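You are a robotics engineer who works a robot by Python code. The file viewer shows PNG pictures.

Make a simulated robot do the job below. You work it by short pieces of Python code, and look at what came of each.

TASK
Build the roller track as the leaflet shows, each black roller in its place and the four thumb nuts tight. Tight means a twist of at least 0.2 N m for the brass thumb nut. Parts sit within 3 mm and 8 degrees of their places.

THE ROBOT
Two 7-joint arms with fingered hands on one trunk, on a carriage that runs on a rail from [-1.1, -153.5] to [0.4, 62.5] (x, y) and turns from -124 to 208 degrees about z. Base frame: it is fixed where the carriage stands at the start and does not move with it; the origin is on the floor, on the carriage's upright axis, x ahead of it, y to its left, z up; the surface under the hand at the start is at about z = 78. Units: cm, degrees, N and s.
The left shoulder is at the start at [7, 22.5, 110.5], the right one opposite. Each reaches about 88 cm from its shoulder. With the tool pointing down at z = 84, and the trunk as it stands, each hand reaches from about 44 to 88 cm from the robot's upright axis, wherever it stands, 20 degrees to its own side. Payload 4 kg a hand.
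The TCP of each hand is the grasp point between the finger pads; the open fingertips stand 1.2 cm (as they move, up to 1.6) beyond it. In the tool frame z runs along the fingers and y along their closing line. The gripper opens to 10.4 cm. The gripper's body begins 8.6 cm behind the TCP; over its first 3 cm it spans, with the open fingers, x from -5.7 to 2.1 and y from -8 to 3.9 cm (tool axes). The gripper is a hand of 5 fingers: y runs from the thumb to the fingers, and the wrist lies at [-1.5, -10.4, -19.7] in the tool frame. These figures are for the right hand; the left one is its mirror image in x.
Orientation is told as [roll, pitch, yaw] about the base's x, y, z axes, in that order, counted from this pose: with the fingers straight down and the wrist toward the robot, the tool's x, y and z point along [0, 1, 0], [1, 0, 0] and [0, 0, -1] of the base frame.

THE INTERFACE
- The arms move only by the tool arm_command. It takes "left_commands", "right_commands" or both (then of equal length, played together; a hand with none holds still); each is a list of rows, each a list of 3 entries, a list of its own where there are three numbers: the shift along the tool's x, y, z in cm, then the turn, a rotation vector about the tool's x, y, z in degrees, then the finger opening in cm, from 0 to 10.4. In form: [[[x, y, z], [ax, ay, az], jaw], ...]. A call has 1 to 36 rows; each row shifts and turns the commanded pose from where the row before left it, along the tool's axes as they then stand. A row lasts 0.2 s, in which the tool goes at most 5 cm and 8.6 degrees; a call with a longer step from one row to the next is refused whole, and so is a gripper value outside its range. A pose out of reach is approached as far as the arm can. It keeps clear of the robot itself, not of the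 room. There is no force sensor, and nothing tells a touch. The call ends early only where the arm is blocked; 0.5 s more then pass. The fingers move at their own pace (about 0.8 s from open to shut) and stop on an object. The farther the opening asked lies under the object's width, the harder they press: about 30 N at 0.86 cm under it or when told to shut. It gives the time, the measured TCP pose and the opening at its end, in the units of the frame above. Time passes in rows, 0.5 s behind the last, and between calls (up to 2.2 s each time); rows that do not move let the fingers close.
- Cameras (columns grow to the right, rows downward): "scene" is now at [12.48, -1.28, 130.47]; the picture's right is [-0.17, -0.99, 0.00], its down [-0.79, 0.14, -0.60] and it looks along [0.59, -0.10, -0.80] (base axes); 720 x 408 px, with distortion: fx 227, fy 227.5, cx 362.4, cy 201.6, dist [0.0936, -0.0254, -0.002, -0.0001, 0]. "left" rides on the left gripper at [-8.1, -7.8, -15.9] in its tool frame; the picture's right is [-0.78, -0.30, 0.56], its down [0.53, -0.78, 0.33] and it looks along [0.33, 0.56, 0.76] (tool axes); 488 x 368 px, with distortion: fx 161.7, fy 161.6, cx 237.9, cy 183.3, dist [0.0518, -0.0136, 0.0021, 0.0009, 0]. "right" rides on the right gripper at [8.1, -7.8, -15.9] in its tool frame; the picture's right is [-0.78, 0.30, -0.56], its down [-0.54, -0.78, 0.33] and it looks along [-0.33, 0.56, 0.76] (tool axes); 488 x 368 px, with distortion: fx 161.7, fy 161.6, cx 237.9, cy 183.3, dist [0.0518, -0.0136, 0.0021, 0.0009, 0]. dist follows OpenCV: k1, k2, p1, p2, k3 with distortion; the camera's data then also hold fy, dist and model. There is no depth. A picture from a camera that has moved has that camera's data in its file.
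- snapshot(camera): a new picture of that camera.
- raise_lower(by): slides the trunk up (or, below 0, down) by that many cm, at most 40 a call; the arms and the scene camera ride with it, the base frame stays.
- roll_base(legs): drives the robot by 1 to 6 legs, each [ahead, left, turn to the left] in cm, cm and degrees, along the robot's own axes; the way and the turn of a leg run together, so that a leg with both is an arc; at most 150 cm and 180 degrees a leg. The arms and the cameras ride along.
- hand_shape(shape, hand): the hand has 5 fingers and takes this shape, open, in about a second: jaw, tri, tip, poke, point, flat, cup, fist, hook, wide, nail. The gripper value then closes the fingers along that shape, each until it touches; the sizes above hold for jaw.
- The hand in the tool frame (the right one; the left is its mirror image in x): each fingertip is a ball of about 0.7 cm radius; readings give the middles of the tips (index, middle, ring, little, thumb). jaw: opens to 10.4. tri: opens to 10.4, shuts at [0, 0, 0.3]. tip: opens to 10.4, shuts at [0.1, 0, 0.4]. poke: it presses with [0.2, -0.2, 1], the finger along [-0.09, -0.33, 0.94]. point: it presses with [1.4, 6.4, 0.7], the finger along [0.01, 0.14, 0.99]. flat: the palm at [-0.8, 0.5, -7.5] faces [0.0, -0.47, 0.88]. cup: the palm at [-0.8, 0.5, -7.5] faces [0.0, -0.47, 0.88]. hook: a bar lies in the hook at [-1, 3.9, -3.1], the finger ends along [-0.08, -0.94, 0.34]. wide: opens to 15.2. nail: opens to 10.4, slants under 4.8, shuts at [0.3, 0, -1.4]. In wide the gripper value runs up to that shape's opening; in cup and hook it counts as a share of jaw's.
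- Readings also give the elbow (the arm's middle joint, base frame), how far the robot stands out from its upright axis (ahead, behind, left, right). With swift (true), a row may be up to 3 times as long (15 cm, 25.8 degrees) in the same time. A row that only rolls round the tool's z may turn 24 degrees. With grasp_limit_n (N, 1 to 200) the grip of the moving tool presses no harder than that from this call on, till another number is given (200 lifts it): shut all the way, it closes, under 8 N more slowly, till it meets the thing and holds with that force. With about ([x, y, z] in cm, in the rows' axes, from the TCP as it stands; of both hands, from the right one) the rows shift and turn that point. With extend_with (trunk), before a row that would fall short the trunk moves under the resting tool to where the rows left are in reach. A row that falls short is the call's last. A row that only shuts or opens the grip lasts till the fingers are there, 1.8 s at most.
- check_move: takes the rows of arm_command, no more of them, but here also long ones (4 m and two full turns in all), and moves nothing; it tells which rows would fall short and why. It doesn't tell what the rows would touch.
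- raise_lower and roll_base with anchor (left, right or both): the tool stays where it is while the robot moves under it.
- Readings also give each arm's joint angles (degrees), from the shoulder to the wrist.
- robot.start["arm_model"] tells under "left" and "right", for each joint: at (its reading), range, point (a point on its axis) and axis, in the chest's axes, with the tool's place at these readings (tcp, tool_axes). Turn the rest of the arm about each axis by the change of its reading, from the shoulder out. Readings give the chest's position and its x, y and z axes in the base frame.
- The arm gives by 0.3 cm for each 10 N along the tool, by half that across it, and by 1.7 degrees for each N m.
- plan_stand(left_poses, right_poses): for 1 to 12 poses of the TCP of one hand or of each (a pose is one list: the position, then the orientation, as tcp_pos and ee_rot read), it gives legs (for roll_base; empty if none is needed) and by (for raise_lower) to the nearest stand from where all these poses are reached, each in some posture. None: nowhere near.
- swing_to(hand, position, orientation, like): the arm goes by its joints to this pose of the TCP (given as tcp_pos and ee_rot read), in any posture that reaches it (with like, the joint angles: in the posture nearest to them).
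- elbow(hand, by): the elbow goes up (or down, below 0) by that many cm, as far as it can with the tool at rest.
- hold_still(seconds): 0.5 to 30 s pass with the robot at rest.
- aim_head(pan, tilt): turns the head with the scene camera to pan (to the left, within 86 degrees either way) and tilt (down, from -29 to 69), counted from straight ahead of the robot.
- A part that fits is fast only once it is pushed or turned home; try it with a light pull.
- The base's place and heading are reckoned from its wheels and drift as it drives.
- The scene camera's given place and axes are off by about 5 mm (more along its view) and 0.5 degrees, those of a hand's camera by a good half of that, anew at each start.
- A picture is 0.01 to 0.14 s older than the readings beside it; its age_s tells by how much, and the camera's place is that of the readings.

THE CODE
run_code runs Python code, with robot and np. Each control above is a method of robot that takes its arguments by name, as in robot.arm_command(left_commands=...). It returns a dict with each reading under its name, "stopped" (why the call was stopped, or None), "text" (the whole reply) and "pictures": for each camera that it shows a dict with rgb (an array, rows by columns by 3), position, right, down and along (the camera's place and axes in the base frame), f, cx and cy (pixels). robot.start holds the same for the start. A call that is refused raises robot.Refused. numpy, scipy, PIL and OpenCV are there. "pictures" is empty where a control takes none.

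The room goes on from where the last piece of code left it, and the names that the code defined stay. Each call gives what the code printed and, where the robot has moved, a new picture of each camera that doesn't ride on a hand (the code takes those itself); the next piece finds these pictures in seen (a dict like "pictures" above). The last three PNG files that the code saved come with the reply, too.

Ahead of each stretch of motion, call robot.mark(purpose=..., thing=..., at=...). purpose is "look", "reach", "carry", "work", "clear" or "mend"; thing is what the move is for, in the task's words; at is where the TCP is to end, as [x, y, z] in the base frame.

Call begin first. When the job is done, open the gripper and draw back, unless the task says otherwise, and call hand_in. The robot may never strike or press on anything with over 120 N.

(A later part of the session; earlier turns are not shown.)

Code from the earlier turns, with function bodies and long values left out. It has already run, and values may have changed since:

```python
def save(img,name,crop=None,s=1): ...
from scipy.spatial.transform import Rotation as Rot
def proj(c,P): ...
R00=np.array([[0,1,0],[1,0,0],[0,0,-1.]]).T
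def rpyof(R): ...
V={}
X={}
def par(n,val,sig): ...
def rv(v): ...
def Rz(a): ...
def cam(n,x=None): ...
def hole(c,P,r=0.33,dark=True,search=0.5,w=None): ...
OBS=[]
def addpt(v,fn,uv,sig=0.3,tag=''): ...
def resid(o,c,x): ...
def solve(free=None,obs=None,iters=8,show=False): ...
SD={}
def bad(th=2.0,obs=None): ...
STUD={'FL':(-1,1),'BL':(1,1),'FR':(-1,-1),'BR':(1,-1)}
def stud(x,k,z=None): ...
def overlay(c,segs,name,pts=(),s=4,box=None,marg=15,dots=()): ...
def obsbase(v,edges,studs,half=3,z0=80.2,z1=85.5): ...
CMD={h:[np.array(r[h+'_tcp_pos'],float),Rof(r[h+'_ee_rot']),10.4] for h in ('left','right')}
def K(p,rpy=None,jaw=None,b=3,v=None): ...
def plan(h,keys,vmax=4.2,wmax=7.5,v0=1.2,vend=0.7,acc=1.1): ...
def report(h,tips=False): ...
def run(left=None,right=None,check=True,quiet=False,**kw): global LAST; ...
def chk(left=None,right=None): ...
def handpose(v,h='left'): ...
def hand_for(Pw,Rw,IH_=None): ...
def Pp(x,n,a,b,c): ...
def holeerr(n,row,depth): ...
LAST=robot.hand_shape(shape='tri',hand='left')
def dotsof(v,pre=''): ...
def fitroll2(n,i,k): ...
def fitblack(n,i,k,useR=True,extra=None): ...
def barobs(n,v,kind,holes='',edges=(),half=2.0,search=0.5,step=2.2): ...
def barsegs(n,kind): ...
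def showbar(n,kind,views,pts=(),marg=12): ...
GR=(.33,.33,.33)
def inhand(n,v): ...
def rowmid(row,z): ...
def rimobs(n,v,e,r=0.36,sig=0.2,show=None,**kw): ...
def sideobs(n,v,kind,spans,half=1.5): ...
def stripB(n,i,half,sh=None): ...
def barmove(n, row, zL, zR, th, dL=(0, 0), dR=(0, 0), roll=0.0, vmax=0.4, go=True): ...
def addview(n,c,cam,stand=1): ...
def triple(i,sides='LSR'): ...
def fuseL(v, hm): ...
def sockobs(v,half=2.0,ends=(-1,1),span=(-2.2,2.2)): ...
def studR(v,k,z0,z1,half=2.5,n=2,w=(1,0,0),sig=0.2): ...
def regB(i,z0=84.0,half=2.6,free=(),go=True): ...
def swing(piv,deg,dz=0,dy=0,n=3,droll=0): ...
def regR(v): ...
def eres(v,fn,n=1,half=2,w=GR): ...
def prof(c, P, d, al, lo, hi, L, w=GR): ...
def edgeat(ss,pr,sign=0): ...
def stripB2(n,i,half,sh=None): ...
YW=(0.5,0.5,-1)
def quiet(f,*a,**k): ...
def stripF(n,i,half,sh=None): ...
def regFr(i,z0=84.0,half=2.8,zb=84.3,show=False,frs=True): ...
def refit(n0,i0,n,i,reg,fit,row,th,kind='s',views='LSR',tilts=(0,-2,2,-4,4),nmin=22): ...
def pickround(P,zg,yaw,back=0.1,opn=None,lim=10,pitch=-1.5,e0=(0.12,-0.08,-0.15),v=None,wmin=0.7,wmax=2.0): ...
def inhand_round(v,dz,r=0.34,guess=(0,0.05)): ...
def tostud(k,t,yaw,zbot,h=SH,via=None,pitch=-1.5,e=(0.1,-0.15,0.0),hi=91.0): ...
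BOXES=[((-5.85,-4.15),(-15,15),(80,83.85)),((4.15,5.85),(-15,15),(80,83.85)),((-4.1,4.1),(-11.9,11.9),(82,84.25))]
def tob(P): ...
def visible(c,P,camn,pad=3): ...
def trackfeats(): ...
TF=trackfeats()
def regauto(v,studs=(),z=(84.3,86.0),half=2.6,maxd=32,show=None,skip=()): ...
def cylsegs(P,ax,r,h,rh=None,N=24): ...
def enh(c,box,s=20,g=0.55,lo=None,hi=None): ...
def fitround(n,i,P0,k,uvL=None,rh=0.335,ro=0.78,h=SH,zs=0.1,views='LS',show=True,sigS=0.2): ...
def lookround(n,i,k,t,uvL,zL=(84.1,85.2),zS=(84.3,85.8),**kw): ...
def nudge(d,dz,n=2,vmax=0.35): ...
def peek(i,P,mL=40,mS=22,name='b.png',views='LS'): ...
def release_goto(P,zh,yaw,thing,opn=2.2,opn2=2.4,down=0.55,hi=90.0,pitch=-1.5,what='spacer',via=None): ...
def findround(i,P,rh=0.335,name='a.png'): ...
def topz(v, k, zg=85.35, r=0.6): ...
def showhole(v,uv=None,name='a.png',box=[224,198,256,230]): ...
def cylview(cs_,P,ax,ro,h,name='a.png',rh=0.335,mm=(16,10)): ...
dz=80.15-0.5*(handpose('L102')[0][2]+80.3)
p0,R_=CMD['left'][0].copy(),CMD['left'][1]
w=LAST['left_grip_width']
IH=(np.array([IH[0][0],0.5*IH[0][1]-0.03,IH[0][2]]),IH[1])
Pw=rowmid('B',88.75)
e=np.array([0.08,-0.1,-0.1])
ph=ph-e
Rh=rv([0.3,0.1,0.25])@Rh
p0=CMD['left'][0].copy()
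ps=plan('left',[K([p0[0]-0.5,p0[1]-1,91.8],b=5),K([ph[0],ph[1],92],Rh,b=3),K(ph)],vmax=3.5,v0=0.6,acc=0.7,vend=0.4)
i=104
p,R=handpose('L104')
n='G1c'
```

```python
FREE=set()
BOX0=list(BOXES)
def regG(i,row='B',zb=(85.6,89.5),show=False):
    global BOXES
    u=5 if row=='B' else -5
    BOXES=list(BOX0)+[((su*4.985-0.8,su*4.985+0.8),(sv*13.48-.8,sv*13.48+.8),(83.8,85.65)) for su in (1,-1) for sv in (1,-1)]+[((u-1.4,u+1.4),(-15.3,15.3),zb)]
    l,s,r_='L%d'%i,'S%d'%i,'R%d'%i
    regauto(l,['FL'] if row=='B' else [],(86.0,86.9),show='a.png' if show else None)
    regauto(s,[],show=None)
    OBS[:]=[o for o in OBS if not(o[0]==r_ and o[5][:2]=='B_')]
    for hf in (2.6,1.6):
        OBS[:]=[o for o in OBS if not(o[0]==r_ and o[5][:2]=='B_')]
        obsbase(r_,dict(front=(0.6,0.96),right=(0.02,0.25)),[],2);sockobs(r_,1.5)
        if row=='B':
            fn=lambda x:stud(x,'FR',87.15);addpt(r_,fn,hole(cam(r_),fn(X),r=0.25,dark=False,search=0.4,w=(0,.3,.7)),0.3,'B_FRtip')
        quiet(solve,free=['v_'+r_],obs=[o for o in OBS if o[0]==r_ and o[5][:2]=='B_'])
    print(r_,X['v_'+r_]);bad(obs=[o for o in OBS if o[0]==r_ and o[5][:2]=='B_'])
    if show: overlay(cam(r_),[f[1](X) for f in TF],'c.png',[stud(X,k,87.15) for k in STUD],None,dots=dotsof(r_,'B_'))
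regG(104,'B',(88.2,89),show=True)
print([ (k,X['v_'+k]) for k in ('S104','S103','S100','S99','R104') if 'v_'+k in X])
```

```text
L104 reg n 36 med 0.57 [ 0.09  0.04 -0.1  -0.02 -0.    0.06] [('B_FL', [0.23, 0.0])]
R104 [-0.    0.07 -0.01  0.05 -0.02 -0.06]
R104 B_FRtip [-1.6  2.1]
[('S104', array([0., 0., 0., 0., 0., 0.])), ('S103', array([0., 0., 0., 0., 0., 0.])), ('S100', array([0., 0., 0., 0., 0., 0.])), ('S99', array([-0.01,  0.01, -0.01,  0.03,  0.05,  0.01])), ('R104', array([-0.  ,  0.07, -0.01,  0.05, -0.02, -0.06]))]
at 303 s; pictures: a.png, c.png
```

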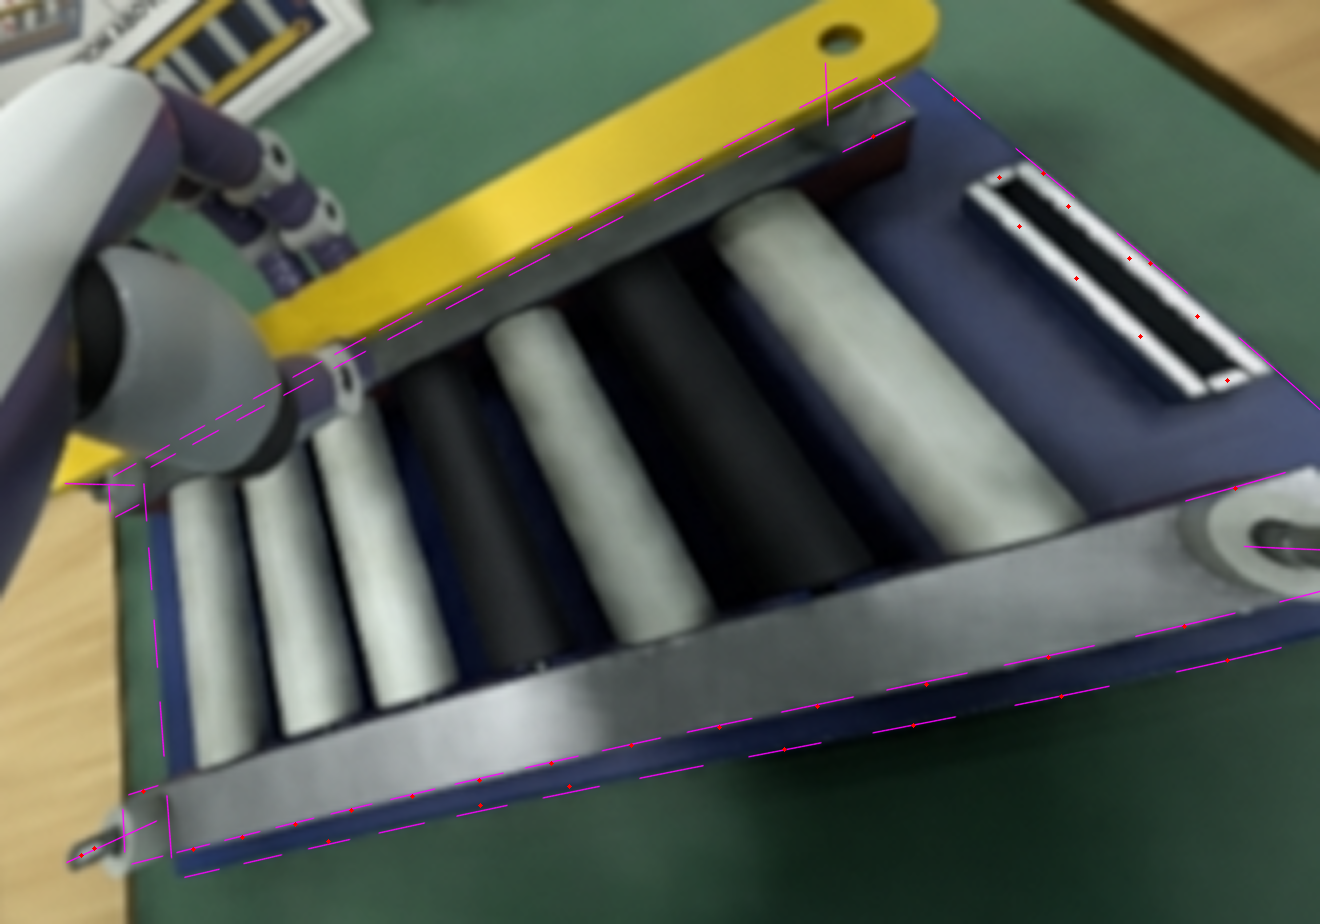

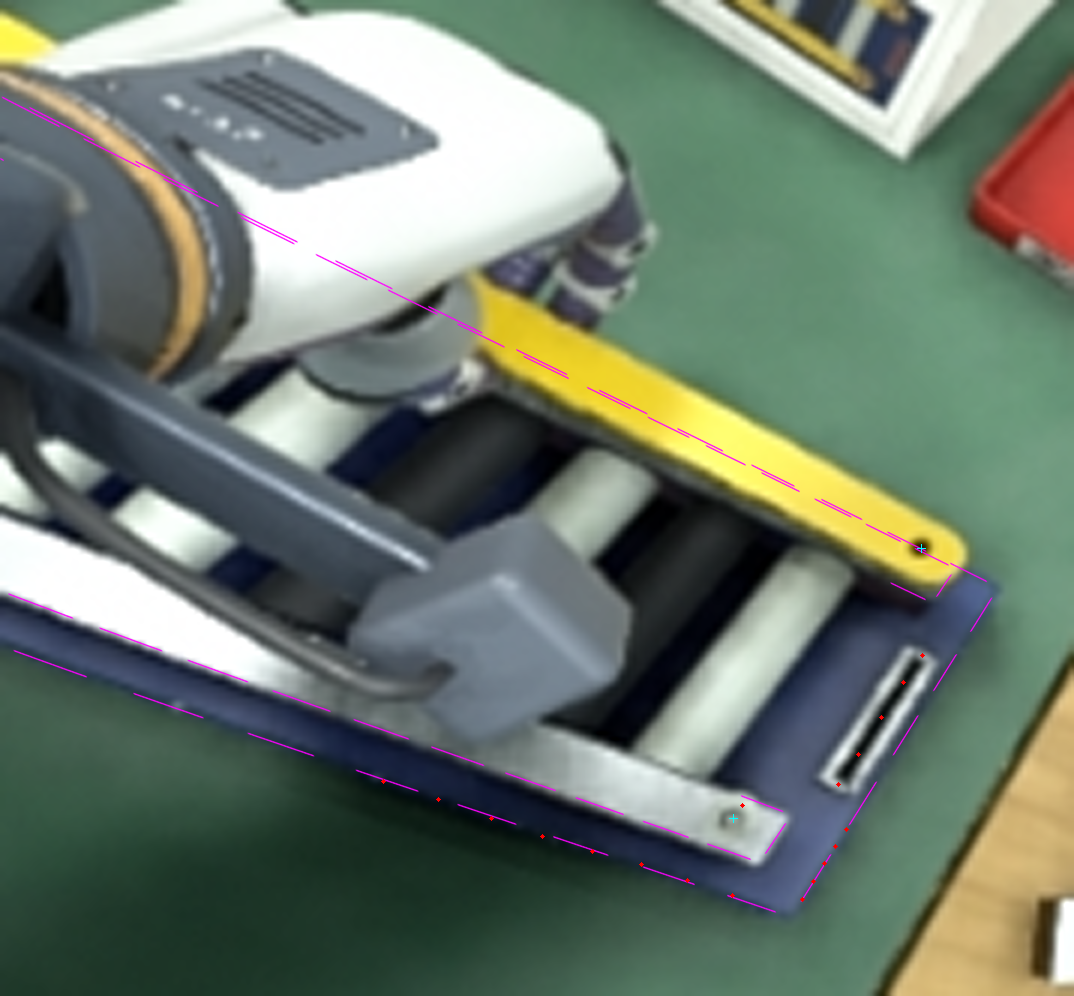

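```python
def regG(i,row='B',zb=(85.6,89.5),show=False):
    global BOXES
    u=5 if row=='B' else -5
    BOXES=list(BOX0)+[((su*4.985-0.8,su*4.985+0.8),(sv*13.48-.8,sv*13.48+.8),(83.8,85.65)) for su in (1,-1) for sv in (1,-1)]+[((u-1.4,u+1.4),(-15.3,15.3),zb)]
    if row=='F': BOXES+=[((3.9,6.1),(-15.1,15.1),(85.5,86.25))]
    l,s,r_='L%d'%i,'S%d'%i,'R%d'%i
    regauto(l,['FL'] if row=='B' else [],(86.0,86.9),show='a.png' if show else None)
    for hf in (2.6,1.6):
        OBS[:]=[o for o in OBS if not(o[0]==r_ and o[5][:2]=='B_')]
        obsbase(r_,dict(front=(0.6,0.96),right=(0.02,0.25)),[],2);sockobs(r_,1.5)
        if row=='B':
            fn=lambda x:stud(x,'FR',86.4);addpt(r_,fn,hole(cam(r_),fn(X),r=0.3,search=0.4),0.3,'B_FRtip')
        quiet(solve,free=['v_'+r_],obs=[o for o in OBS if o[0]==r_ and o[5][:2]=='B_'])
    print(r_,X['v_'+r_]);bad(1.5,obs=[o for o in OBS if o[0]==r_ and o[5][:2]=='B_'])
    if show: overlay(cam(r_),[f[1](X) for f in TF],'c.png',[stud(X,k,87.15) for k in STUD],None,dots=dotsof(r_,'B_'))
regG(104,'B',(88.2,89))
def guideB(n,i,half,sh=None):
    barobs(n,'L%d'%i,'g','',[(1,0,-13.5,-3.5,YW),(-1,1,-13,-2.5,YW),(-1,1,9,12,YW)],half);rimobs(n,'L%d'%i,'R',r=0.34,show=sh)
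    barobs(n,'S%d'%i,'g','LR',[(1,0,-13.5,-3,YW),(1,0,3,13.5,YW),(-1,1,-13.5,-2,YW),(-1,1,2,13.5,YW)],min(half,1.8))
    barobs(n,'R%d'%i,'g','R',[(1,0,-13.5,-3,YW),(-1,1,-13.5,-3,YW),(1,0,10.5,13,YW)],min(half,2))
n='G1c';par(n,[55.87,-27.74,88.89,0.05,-0.04,-0.5],[.3,.3,.2,3,2,2])
for half in (2.6,1.8,1.5):
    sh=[];guideB(n,104,half,sh);solve(free=[n],obs=[o for o in OBS if o[5].startswith(n+'_')])
print(X[n],SD[n]);holeerr(n,'B',0.6);print(inhand(n,'L104')[0])
for o in OBS:
    if o[5].startswith(n+'_'): print(o[0],o[5],np.round(resid(o,cam(o[0]),X),2))
showbar(n,'g',['L104','S104','R104'],[stud(X,'B'+k,87.15) for k in 'LR'])
```

```text
L104 reg n 35 med 0.52 [ 0.09  0.04 -0.1  -0.02 -0.01  0.06] [('B_FL', [0.18, 0.04])]
R104 [ 0.01  0.04 -0.03  0.06 -0.01 -0.04]
R104 B_FRtip [0.7 0.2]
rms 0.88 n 43
rms 0.88 n 43
rms 0.64 n 42
[ 55.96 -27.71  88.77   0.15   1.    -1.22] [0.04 0.03 0.06 0.36 1.4  0.26]
BL hole mouth - tip [0.39 0.   1.21]
BR hole mouth - tip [-0.49  0.01  1.14]
[ 0.06  0.   -0.25]
L104 G1c_e10 [-0.13 -0.19 -0.37 -0.5 ]
L104 G1c_e-11 [-0.12  0.17 -0.11 -0.19]
L104 G1c_e-11 [0.04]
L104 G1c_rimR [-0.09 -0.08]
S104 G1c_hL [ 0.19 -0.24]
S104 G1c_hR [0.13 0.28]
S104 G1c_e10 [0.22 0.2  0.12 0.11]
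S104 G1c_e10 [-0.06 -0.03 -0.13 -0.01]
S104 G1c_e-11 [0.25 0.12 0.25 0.07]
S104 G1c_e-11 [ 0.29  0.12 -0.07 -0.03  0.48]
R104 G1c_hR [-0.02  0.11]
R104 G1c_e10 [0.11 0.21 0.36 0.12]
R104 G1c_e-11 [0.65 0.48 0.37 0.47]
at 303 s; pictures: a.png, b.png, c.png
```

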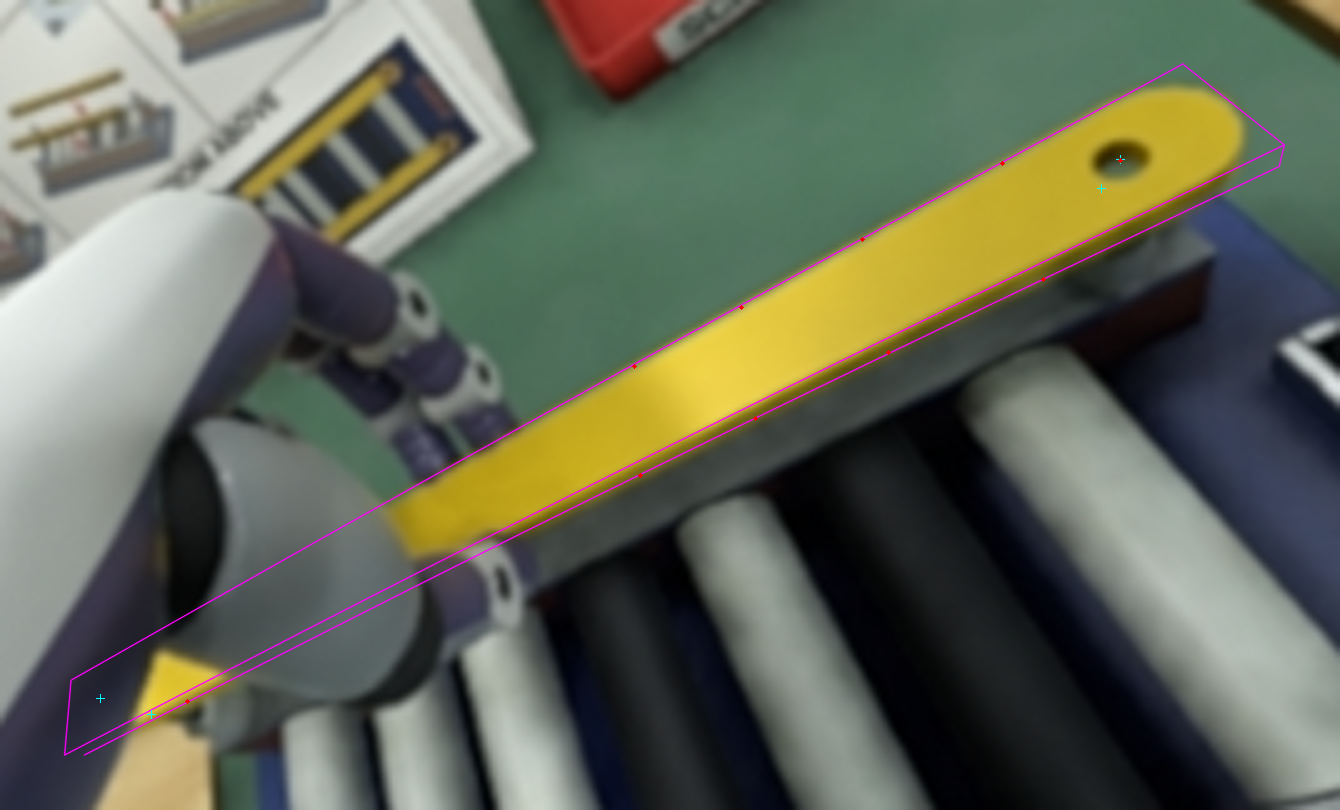

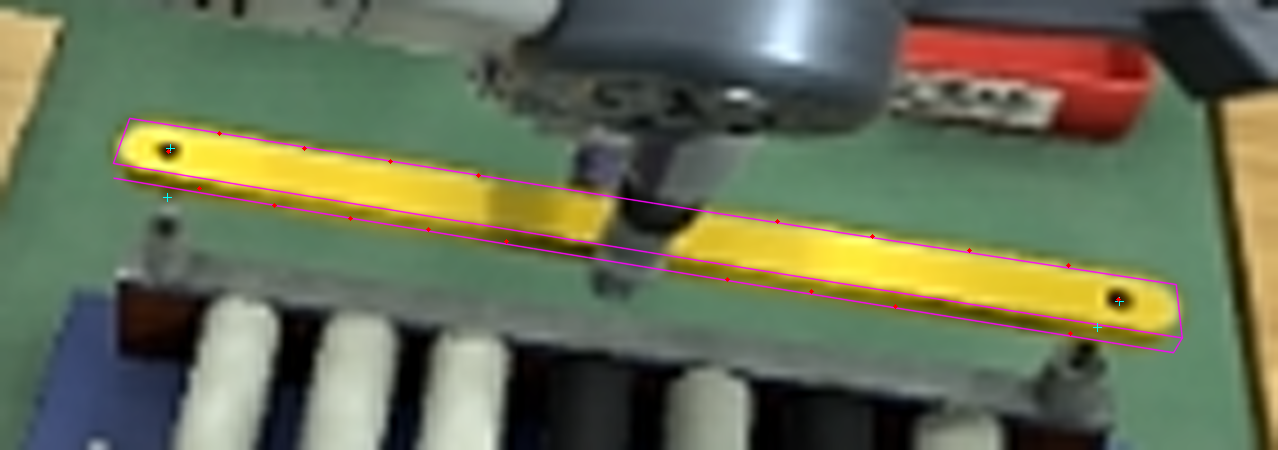

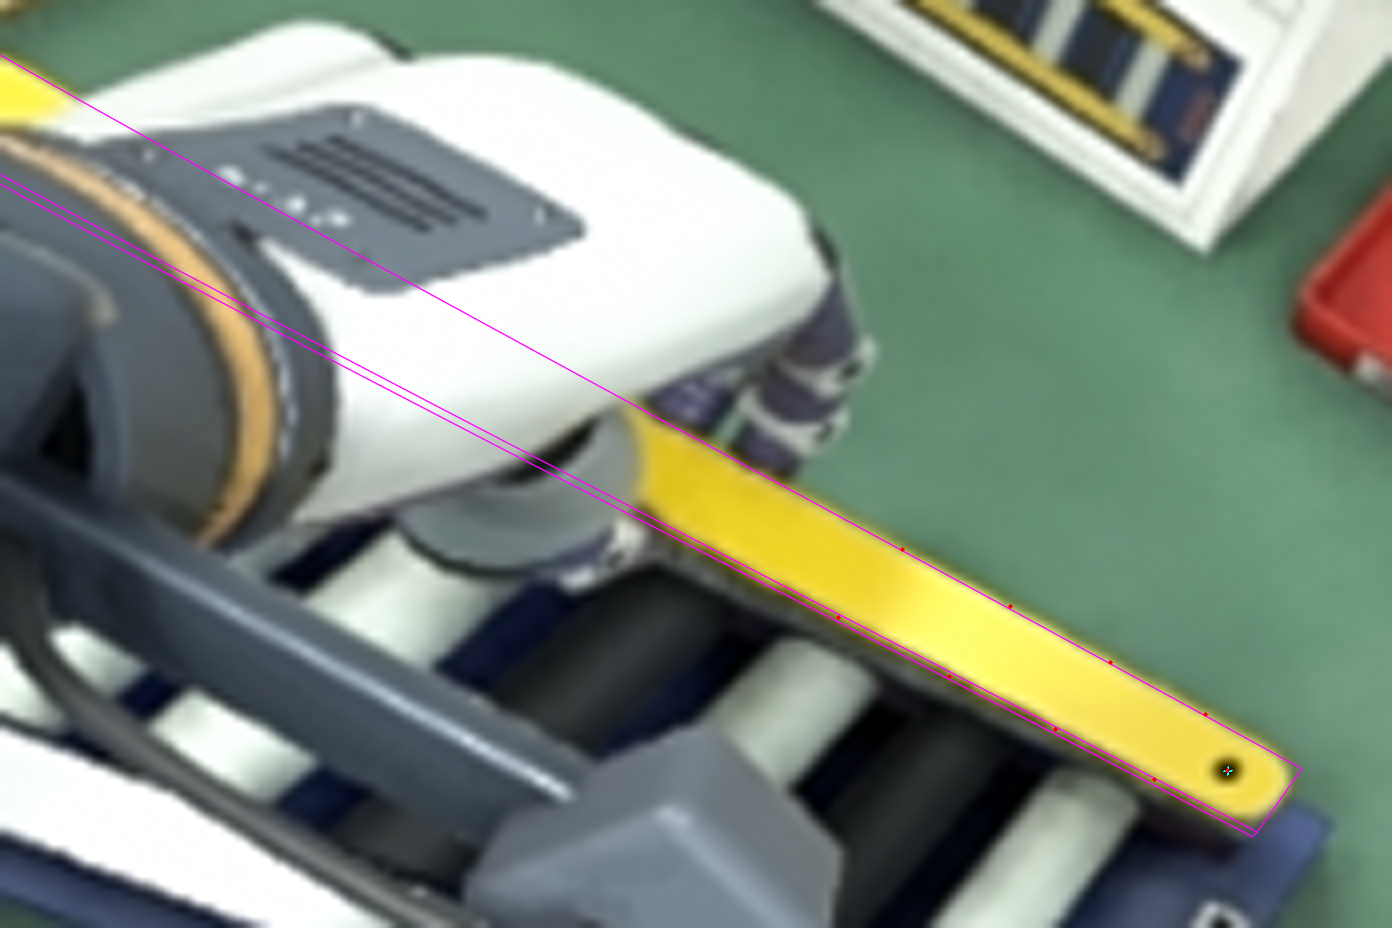

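```python
for y in (8,9,10,11,12): print(y,proj(cam('R104'),Pp(X,n,1.03,y,0)))
barmove('G1c','B',87.8,87.8,0.6,vmax=0.4)
```

```text
8 [ 37.4  134.53]
9 [ 30.45 130.69]
10 [ 23.39 126.78]
11 [ 16.25 122.79]
12 [  9.03 118.74]
move [ 0.04 -0.   -0.37] [-0.14 -0.    1.86]
left t 303.4 pos [ 55.98 -27.74  88.2 ] rpy [ 0.5 -2.6  4. ] w 1.5 | err [-0.06 -0.1  -0.04] [-0.12 -0.04 -0.39] | q [91, 13, -97, 100, 50, -85, 94] chest [-0.23, -24.16, 110.92] 
left t 303.4 pos [ 55.98 -27.74  88.2 ] rpy [ 0.5 -2.6  4. ] w 1.5 | err [-0.06 -0.1  -0.04] [-0.12 -0.04 -0.39] | q [91, 13, -97, 100, 50, -85, 94] chest [-0.23, -24.16, 110.92] 
  tips [[-0.82, 1.34, 0.33], [0.85, 1.45, 0.28], [2.55, -0.48, -6.47], [3.71, -0.66, -7.03], [0.15, -1.54, 0.29]]
at 303 s; pictures: scene
```

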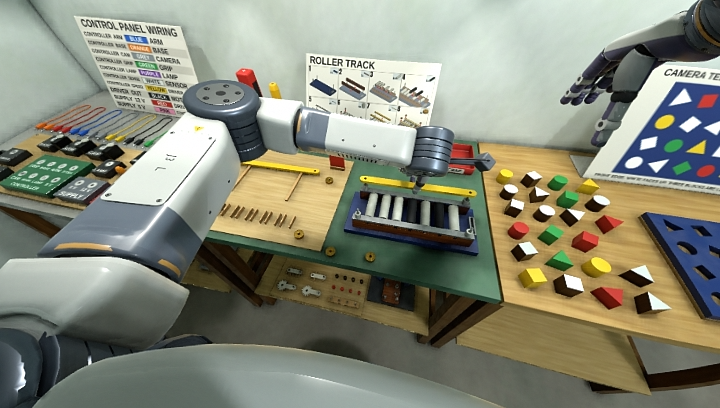

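```python
def guideB(n,i,half,sh=None):
    barobs(n,'L%d'%i,'g','',[(1,0,-13.5,-3.5,YW),(-1,1,-13,-2.5,YW),(-1,1,9,12,YW)],half);rimobs(n,'L%d'%i,'R',r=0.34,show=sh)
    barobs(n,'S%d'%i,'g','LR',[(1,0,-13.5,-3,YW),(1,0,3,13.5,YW),(-1,1,-13.5,-2,YW),(-1,1,2,13.5,YW)],min(half,1.8))
    barobs(n,'R%d'%i,'g','R',[(1,0,-13.5,-3,YW),(-1,0.6,-13.5,-3,YW),(1,0,11.7,12.6,YW)],min(half,1.5))
refit('G1c',104,'G1d',105,lambda i:regG(i,'B',(87.6,88.4)),guideB,'B',0.6,kind='g')
for o in OBS:
    if o[5].startswith('G1d_'): print(o[0],o[5],np.round(resid(o,cam(o[0]),X),2))
```

```text
L105 reg n 35 med 0.48 [ 0.05  0.04 -0.04 -0.02 -0.02  0.1 ] [('B_FL', [0.23, -0.0])]
R105 [ 0.01  0.05 -0.04  0.06 -0.01 -0.04]
predicted
BL hole mouth - tip [-0.06  0.01  0.75]
BR hole mouth - tip [0.02 0.01 0.69]
rms 0.58 n 41
35.5 (0, 41) [ 55.96 -27.71  88.38   0.05   2.64   0.73] [0.04 0.03 0.06 0.37 1.38 0.26]
BL hole mouth - tip [-0.09  0.    0.8 ]
BR hole mouth - tip [-0.05  0.    0.77]
in hand [ 0.06 -0.02 -0.31]
L105 G1d_e10 [-0.04 -0.09 -0.24 -0.38]
L105 G1d_e-11 [-0.15  0.05  0.04 -0.19]
L105 G1d_e-11 [-0.05]
L105 G1d_rimR [-0.09 -0.13]
S105 G1d_hL [ 0.31 -0.16]
S105 G1d_hR [0.02 0.13]
S105 G1d_e10 [0.26 0.25 0.14 0.16]
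S105 G1d_e10 [-0.03 -0.06  0.01 -0.06]
S105 G1d_e-11 [0.15 0.34 0.09]
S105 G1d_e-11 [ 0.62  0.08  0.12  0.02 -0.02]
R105 G1d_hR [-0.16  0.19]
R105 G1d_e10 [0.32 0.37 0.47 0.31]
R105 G1d_e-10 [0.2  0.21 0.04 0.27]
at 303 s; pictures: a.png, b.png, c.png
```

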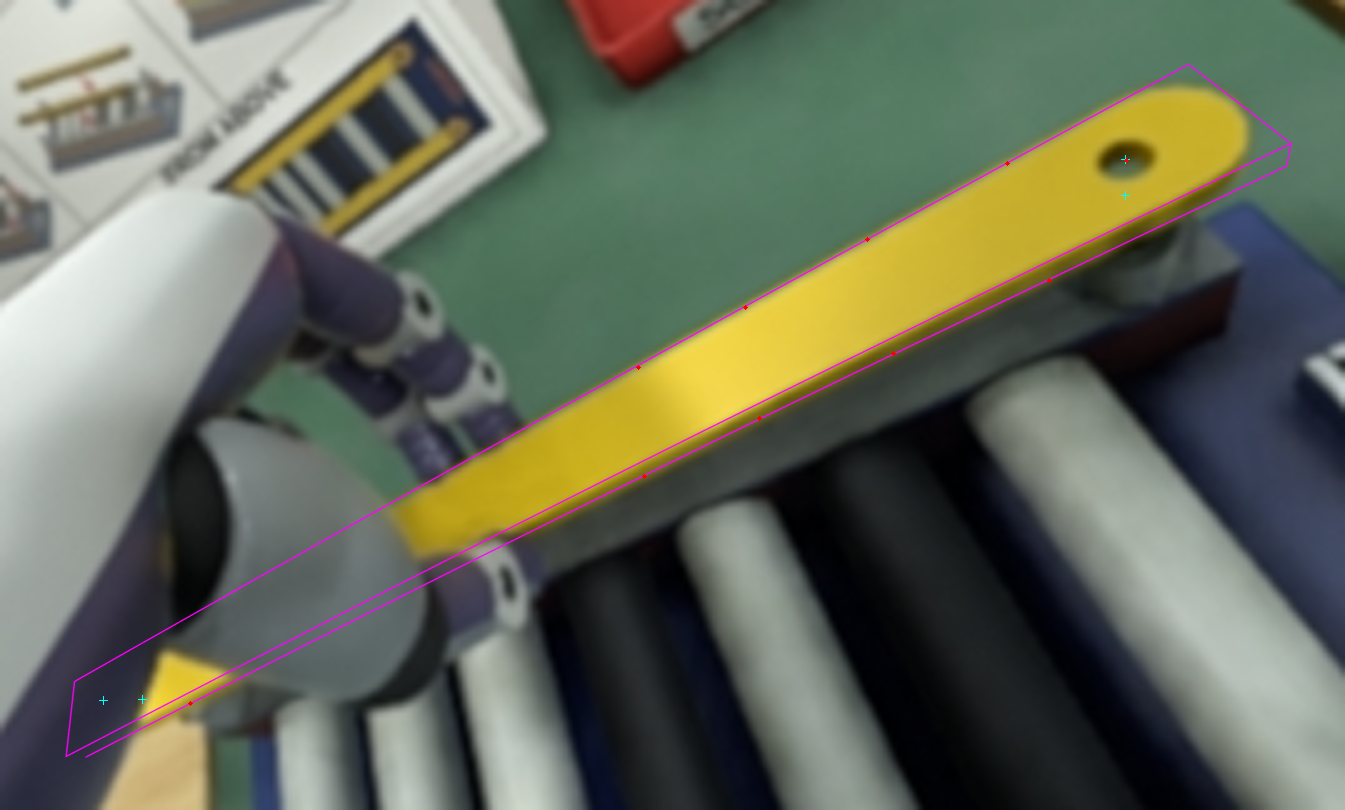

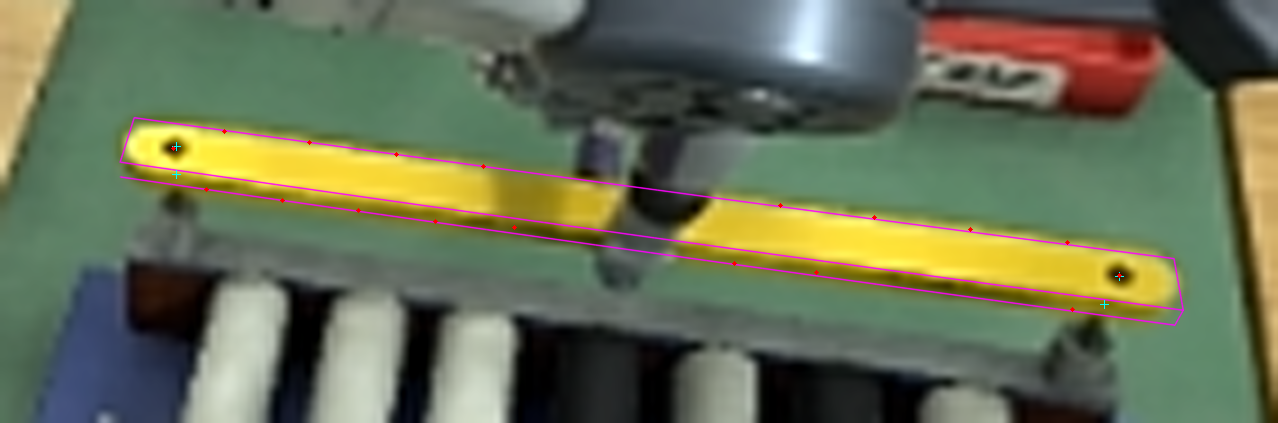

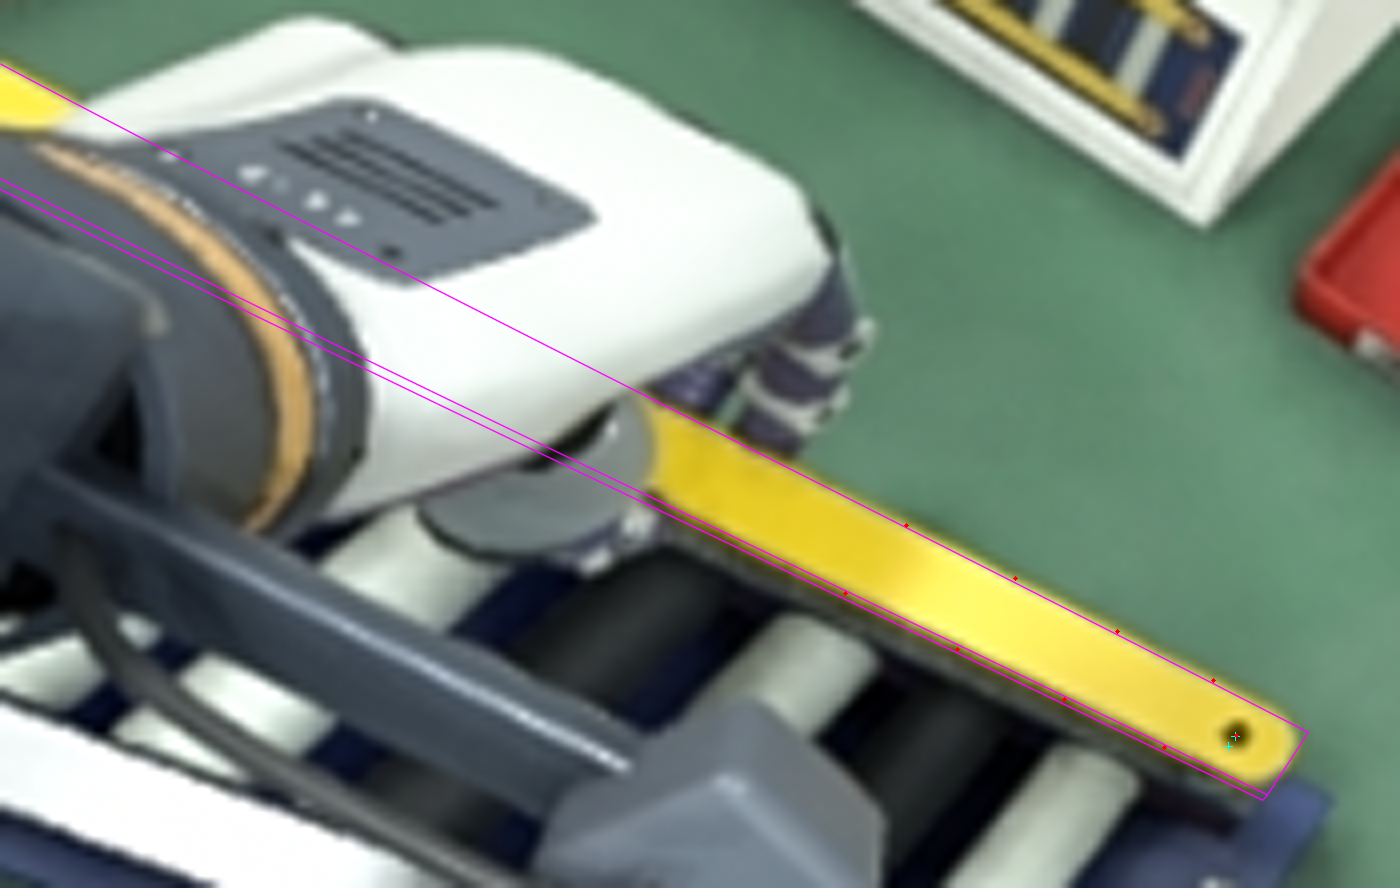

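```python
p0,R_=CMD['left'][0].copy(),CMD['left'][1]
Q=Rz(-0.15)
run([(p0+[0.03,0,-0.18],Q@R_,0),(p0+[0.03,0,-0.38],Q@R_,0)],quiet=True);report('left')
refit('G1d',105,'G1e',106,lambda i:regG(i,'B',(87.2,88.1)),guideB,'B',0.6,kind='g')
```

```text
left t 304.3 pos [ 56.05 -27.65  87.72] rpy [ 0.6 -2.6  3.9] w 1.5 | err [-0.02 -0.01 -0.14] [-0.02 -0.04 -0.34] | q [91, 14, -97, 99, 50, -85, 94] chest [-0.24, -24.15, 110.92] 
L106 reg n 34 med 0.53 [ 0.04  0.03 -0.13 -0.02 -0.04  0.11] [('B_FL', [0.18, 0.04])]
R106 [ 0.02  0.05 -0.02  0.05 -0.01 -0.04]
predicted
BL hole mouth - tip [0.02 0.12 0.39]
BR hole mouth - tip [0.03 0.12 0.31]
rms 0.78 n 44
36.5 (0, 44) [ 56.08 -27.61  87.92   0.09   3.58   0.62] [0.04 0.03 0.06 0.34 1.35 0.23]
S106 G1e_e-11 [0.3 0.8 1.1 0.2 0.1]
BL hole mouth - tip [0.04 0.1  0.34]
BR hole mouth - tip [0.03 0.1  0.29]
in hand [ 0.05 -0.01 -0.28]
at 304 s; pictures: scene, a.png, b.png, c.png
```

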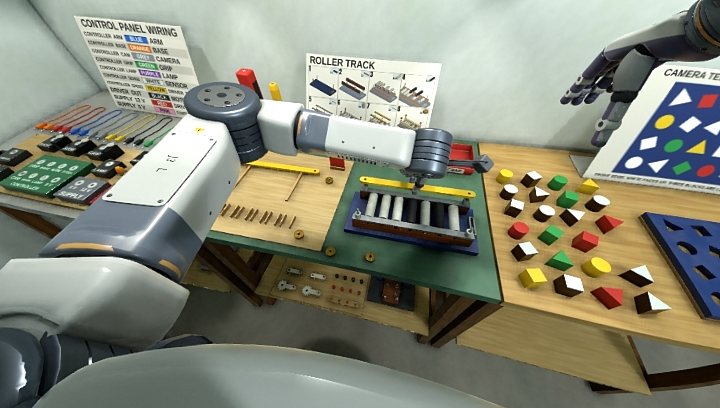

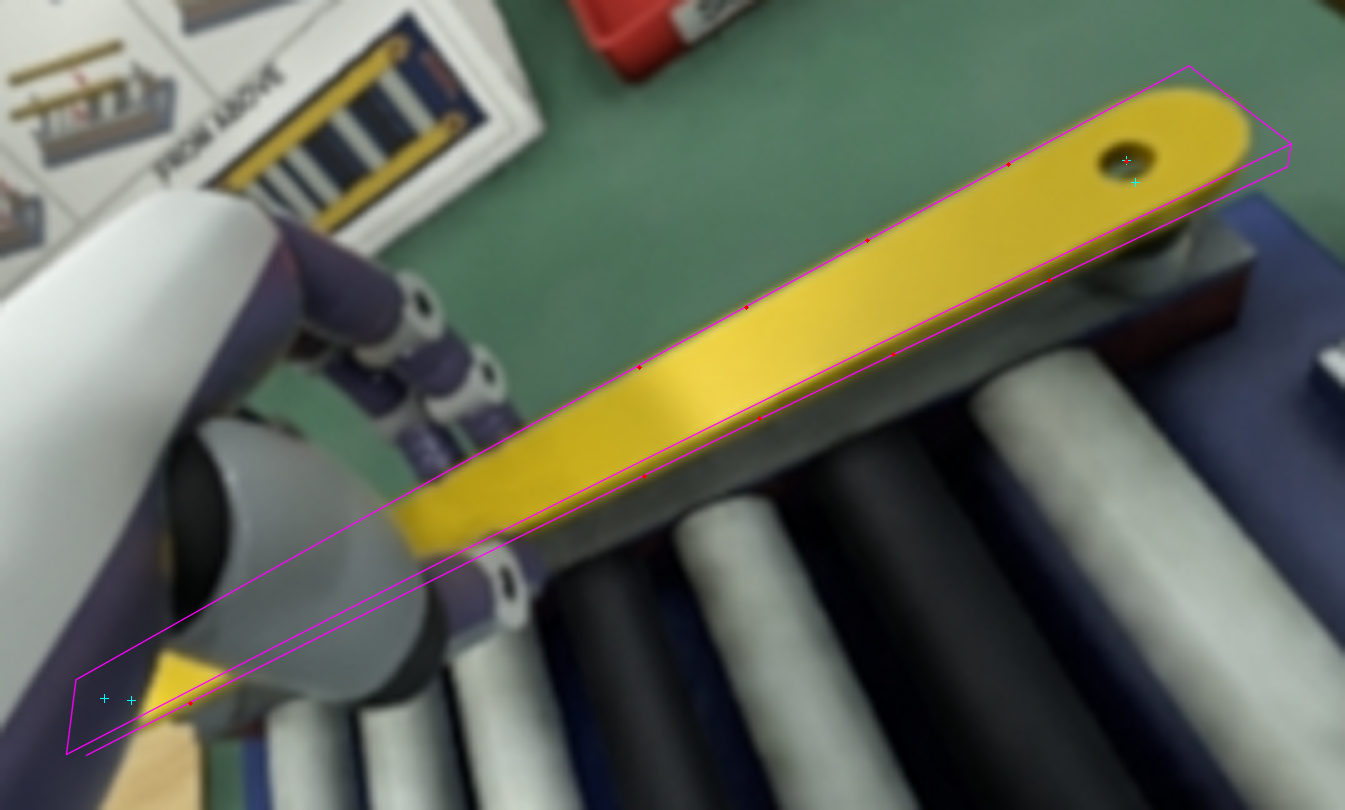

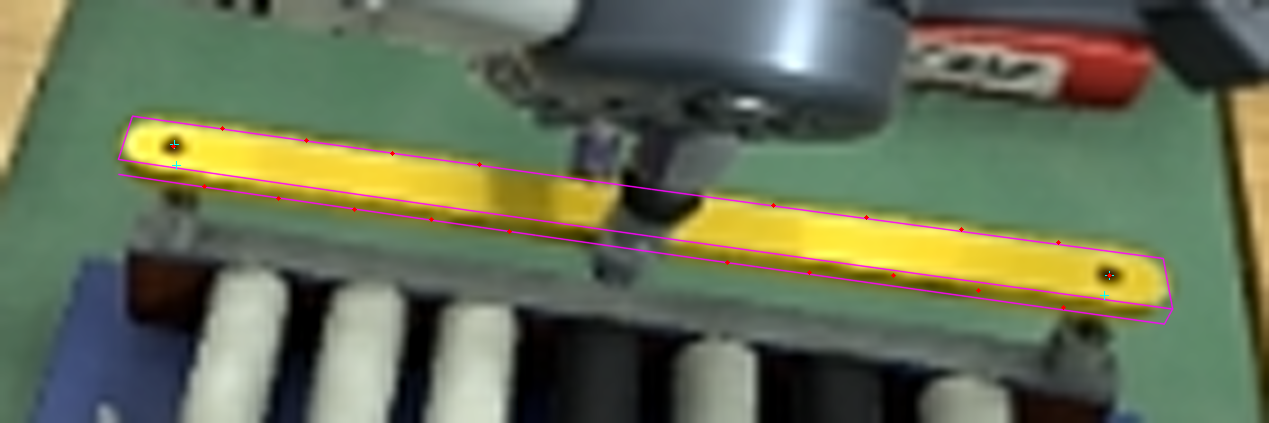

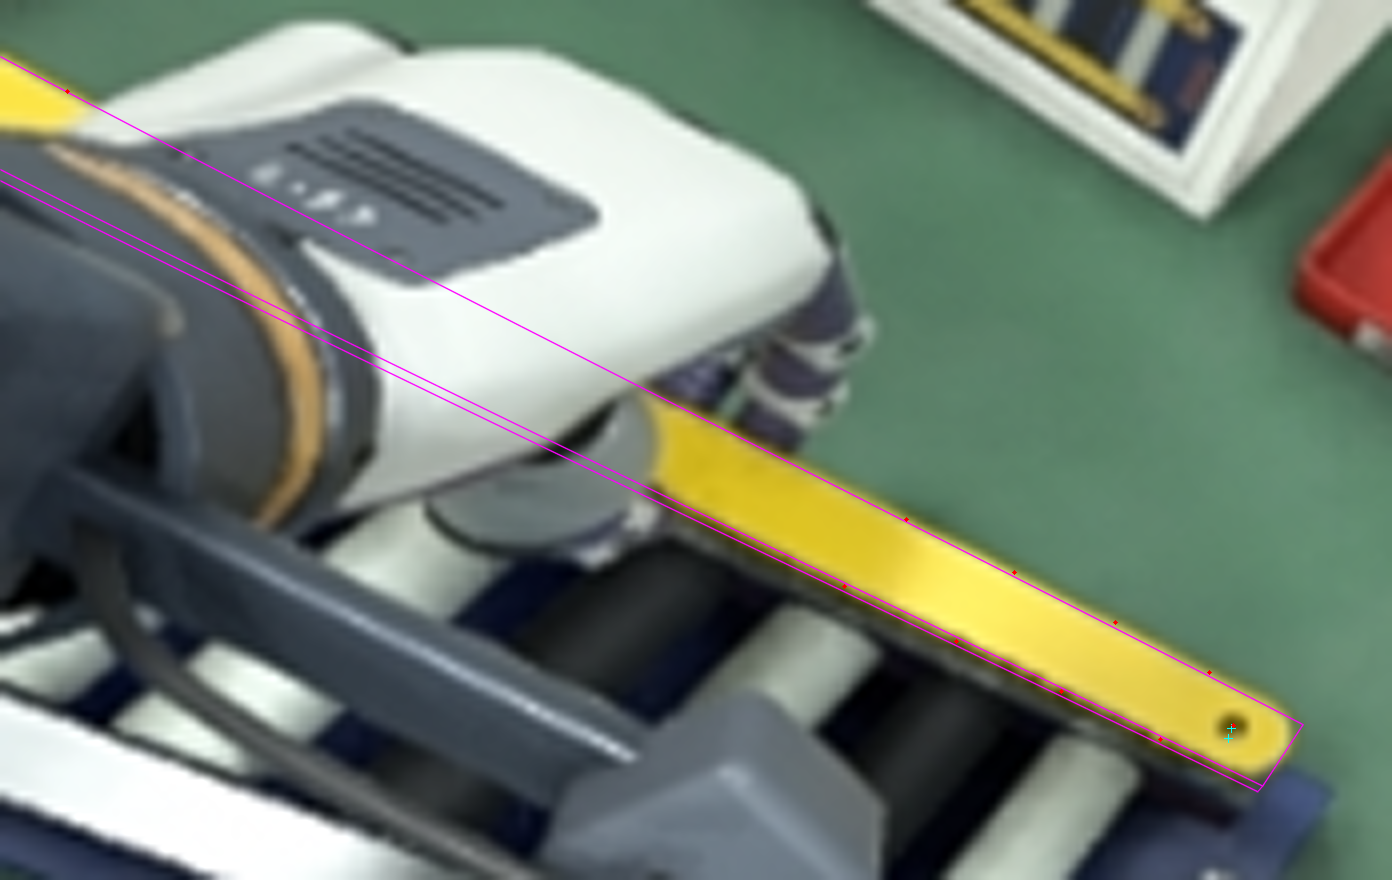

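```python
p0,R_=CMD['left'][0].copy(),CMD['left'][1]
A=p0+[-0.01,-0.11,0]
run([(A,R_,0)]+[(A-[0,0,z],R_,0) for z in (0.15,0.35,0.55,0.75,1.0)],quiet=True);report('left',True)
refit('G1e',106,'G1f',107,lambda i:regG(i,'B',(86.2,87.3)),guideB,'B',0.6,kind='g')
```

```text
left t 305.8 pos [ 56.05 -27.87  87.  ] rpy [ 0.5 -2.8  4. ] w 1.33 | err [-0.01 -0.12  0.14] [-0.1  -0.24 -0.24] | q [90, 13, -98, 99, 49, -84, 94] chest [-0.25, -24.16, 110.92] 
  tips [[-0.82, 1.34, 0.33], [0.75, 1.51, 0.47], [2.55, -0.48, -6.47], [3.71, -0.66, -7.03], [0.15, -1.54, 0.29]]
L107 reg n 34 med 0.58 [ 0.06 -0.01 -0.22 -0.   -0.06  0.23] [('B_FL', [0.2, 0.06])]
R107 [ 0.02  0.06 -0.01  0.05 -0.01 -0.03]
predicted
BL hole mouth - tip [ 0.07 -0.05 -0.4 ]
BR hole mouth - tip [ 0.16 -0.05 -0.42]
rms 0.69 n 43
35.6 (0, 43) [ 56.16 -27.8   87.13   0.12   3.57   0.35] [0.04 0.03 0.06 0.36 1.36 0.24]
R107 G1f_hR [-0.7  0.4]
BL hole mouth - tip [ 0.19 -0.09 -0.44]
BR hole mouth - tip [ 0.05 -0.09 -0.5 ]
in hand [ 0.01 -0.01 -0.22]
at 306 s; pictures: scene, a.png, b.png, c.png
```

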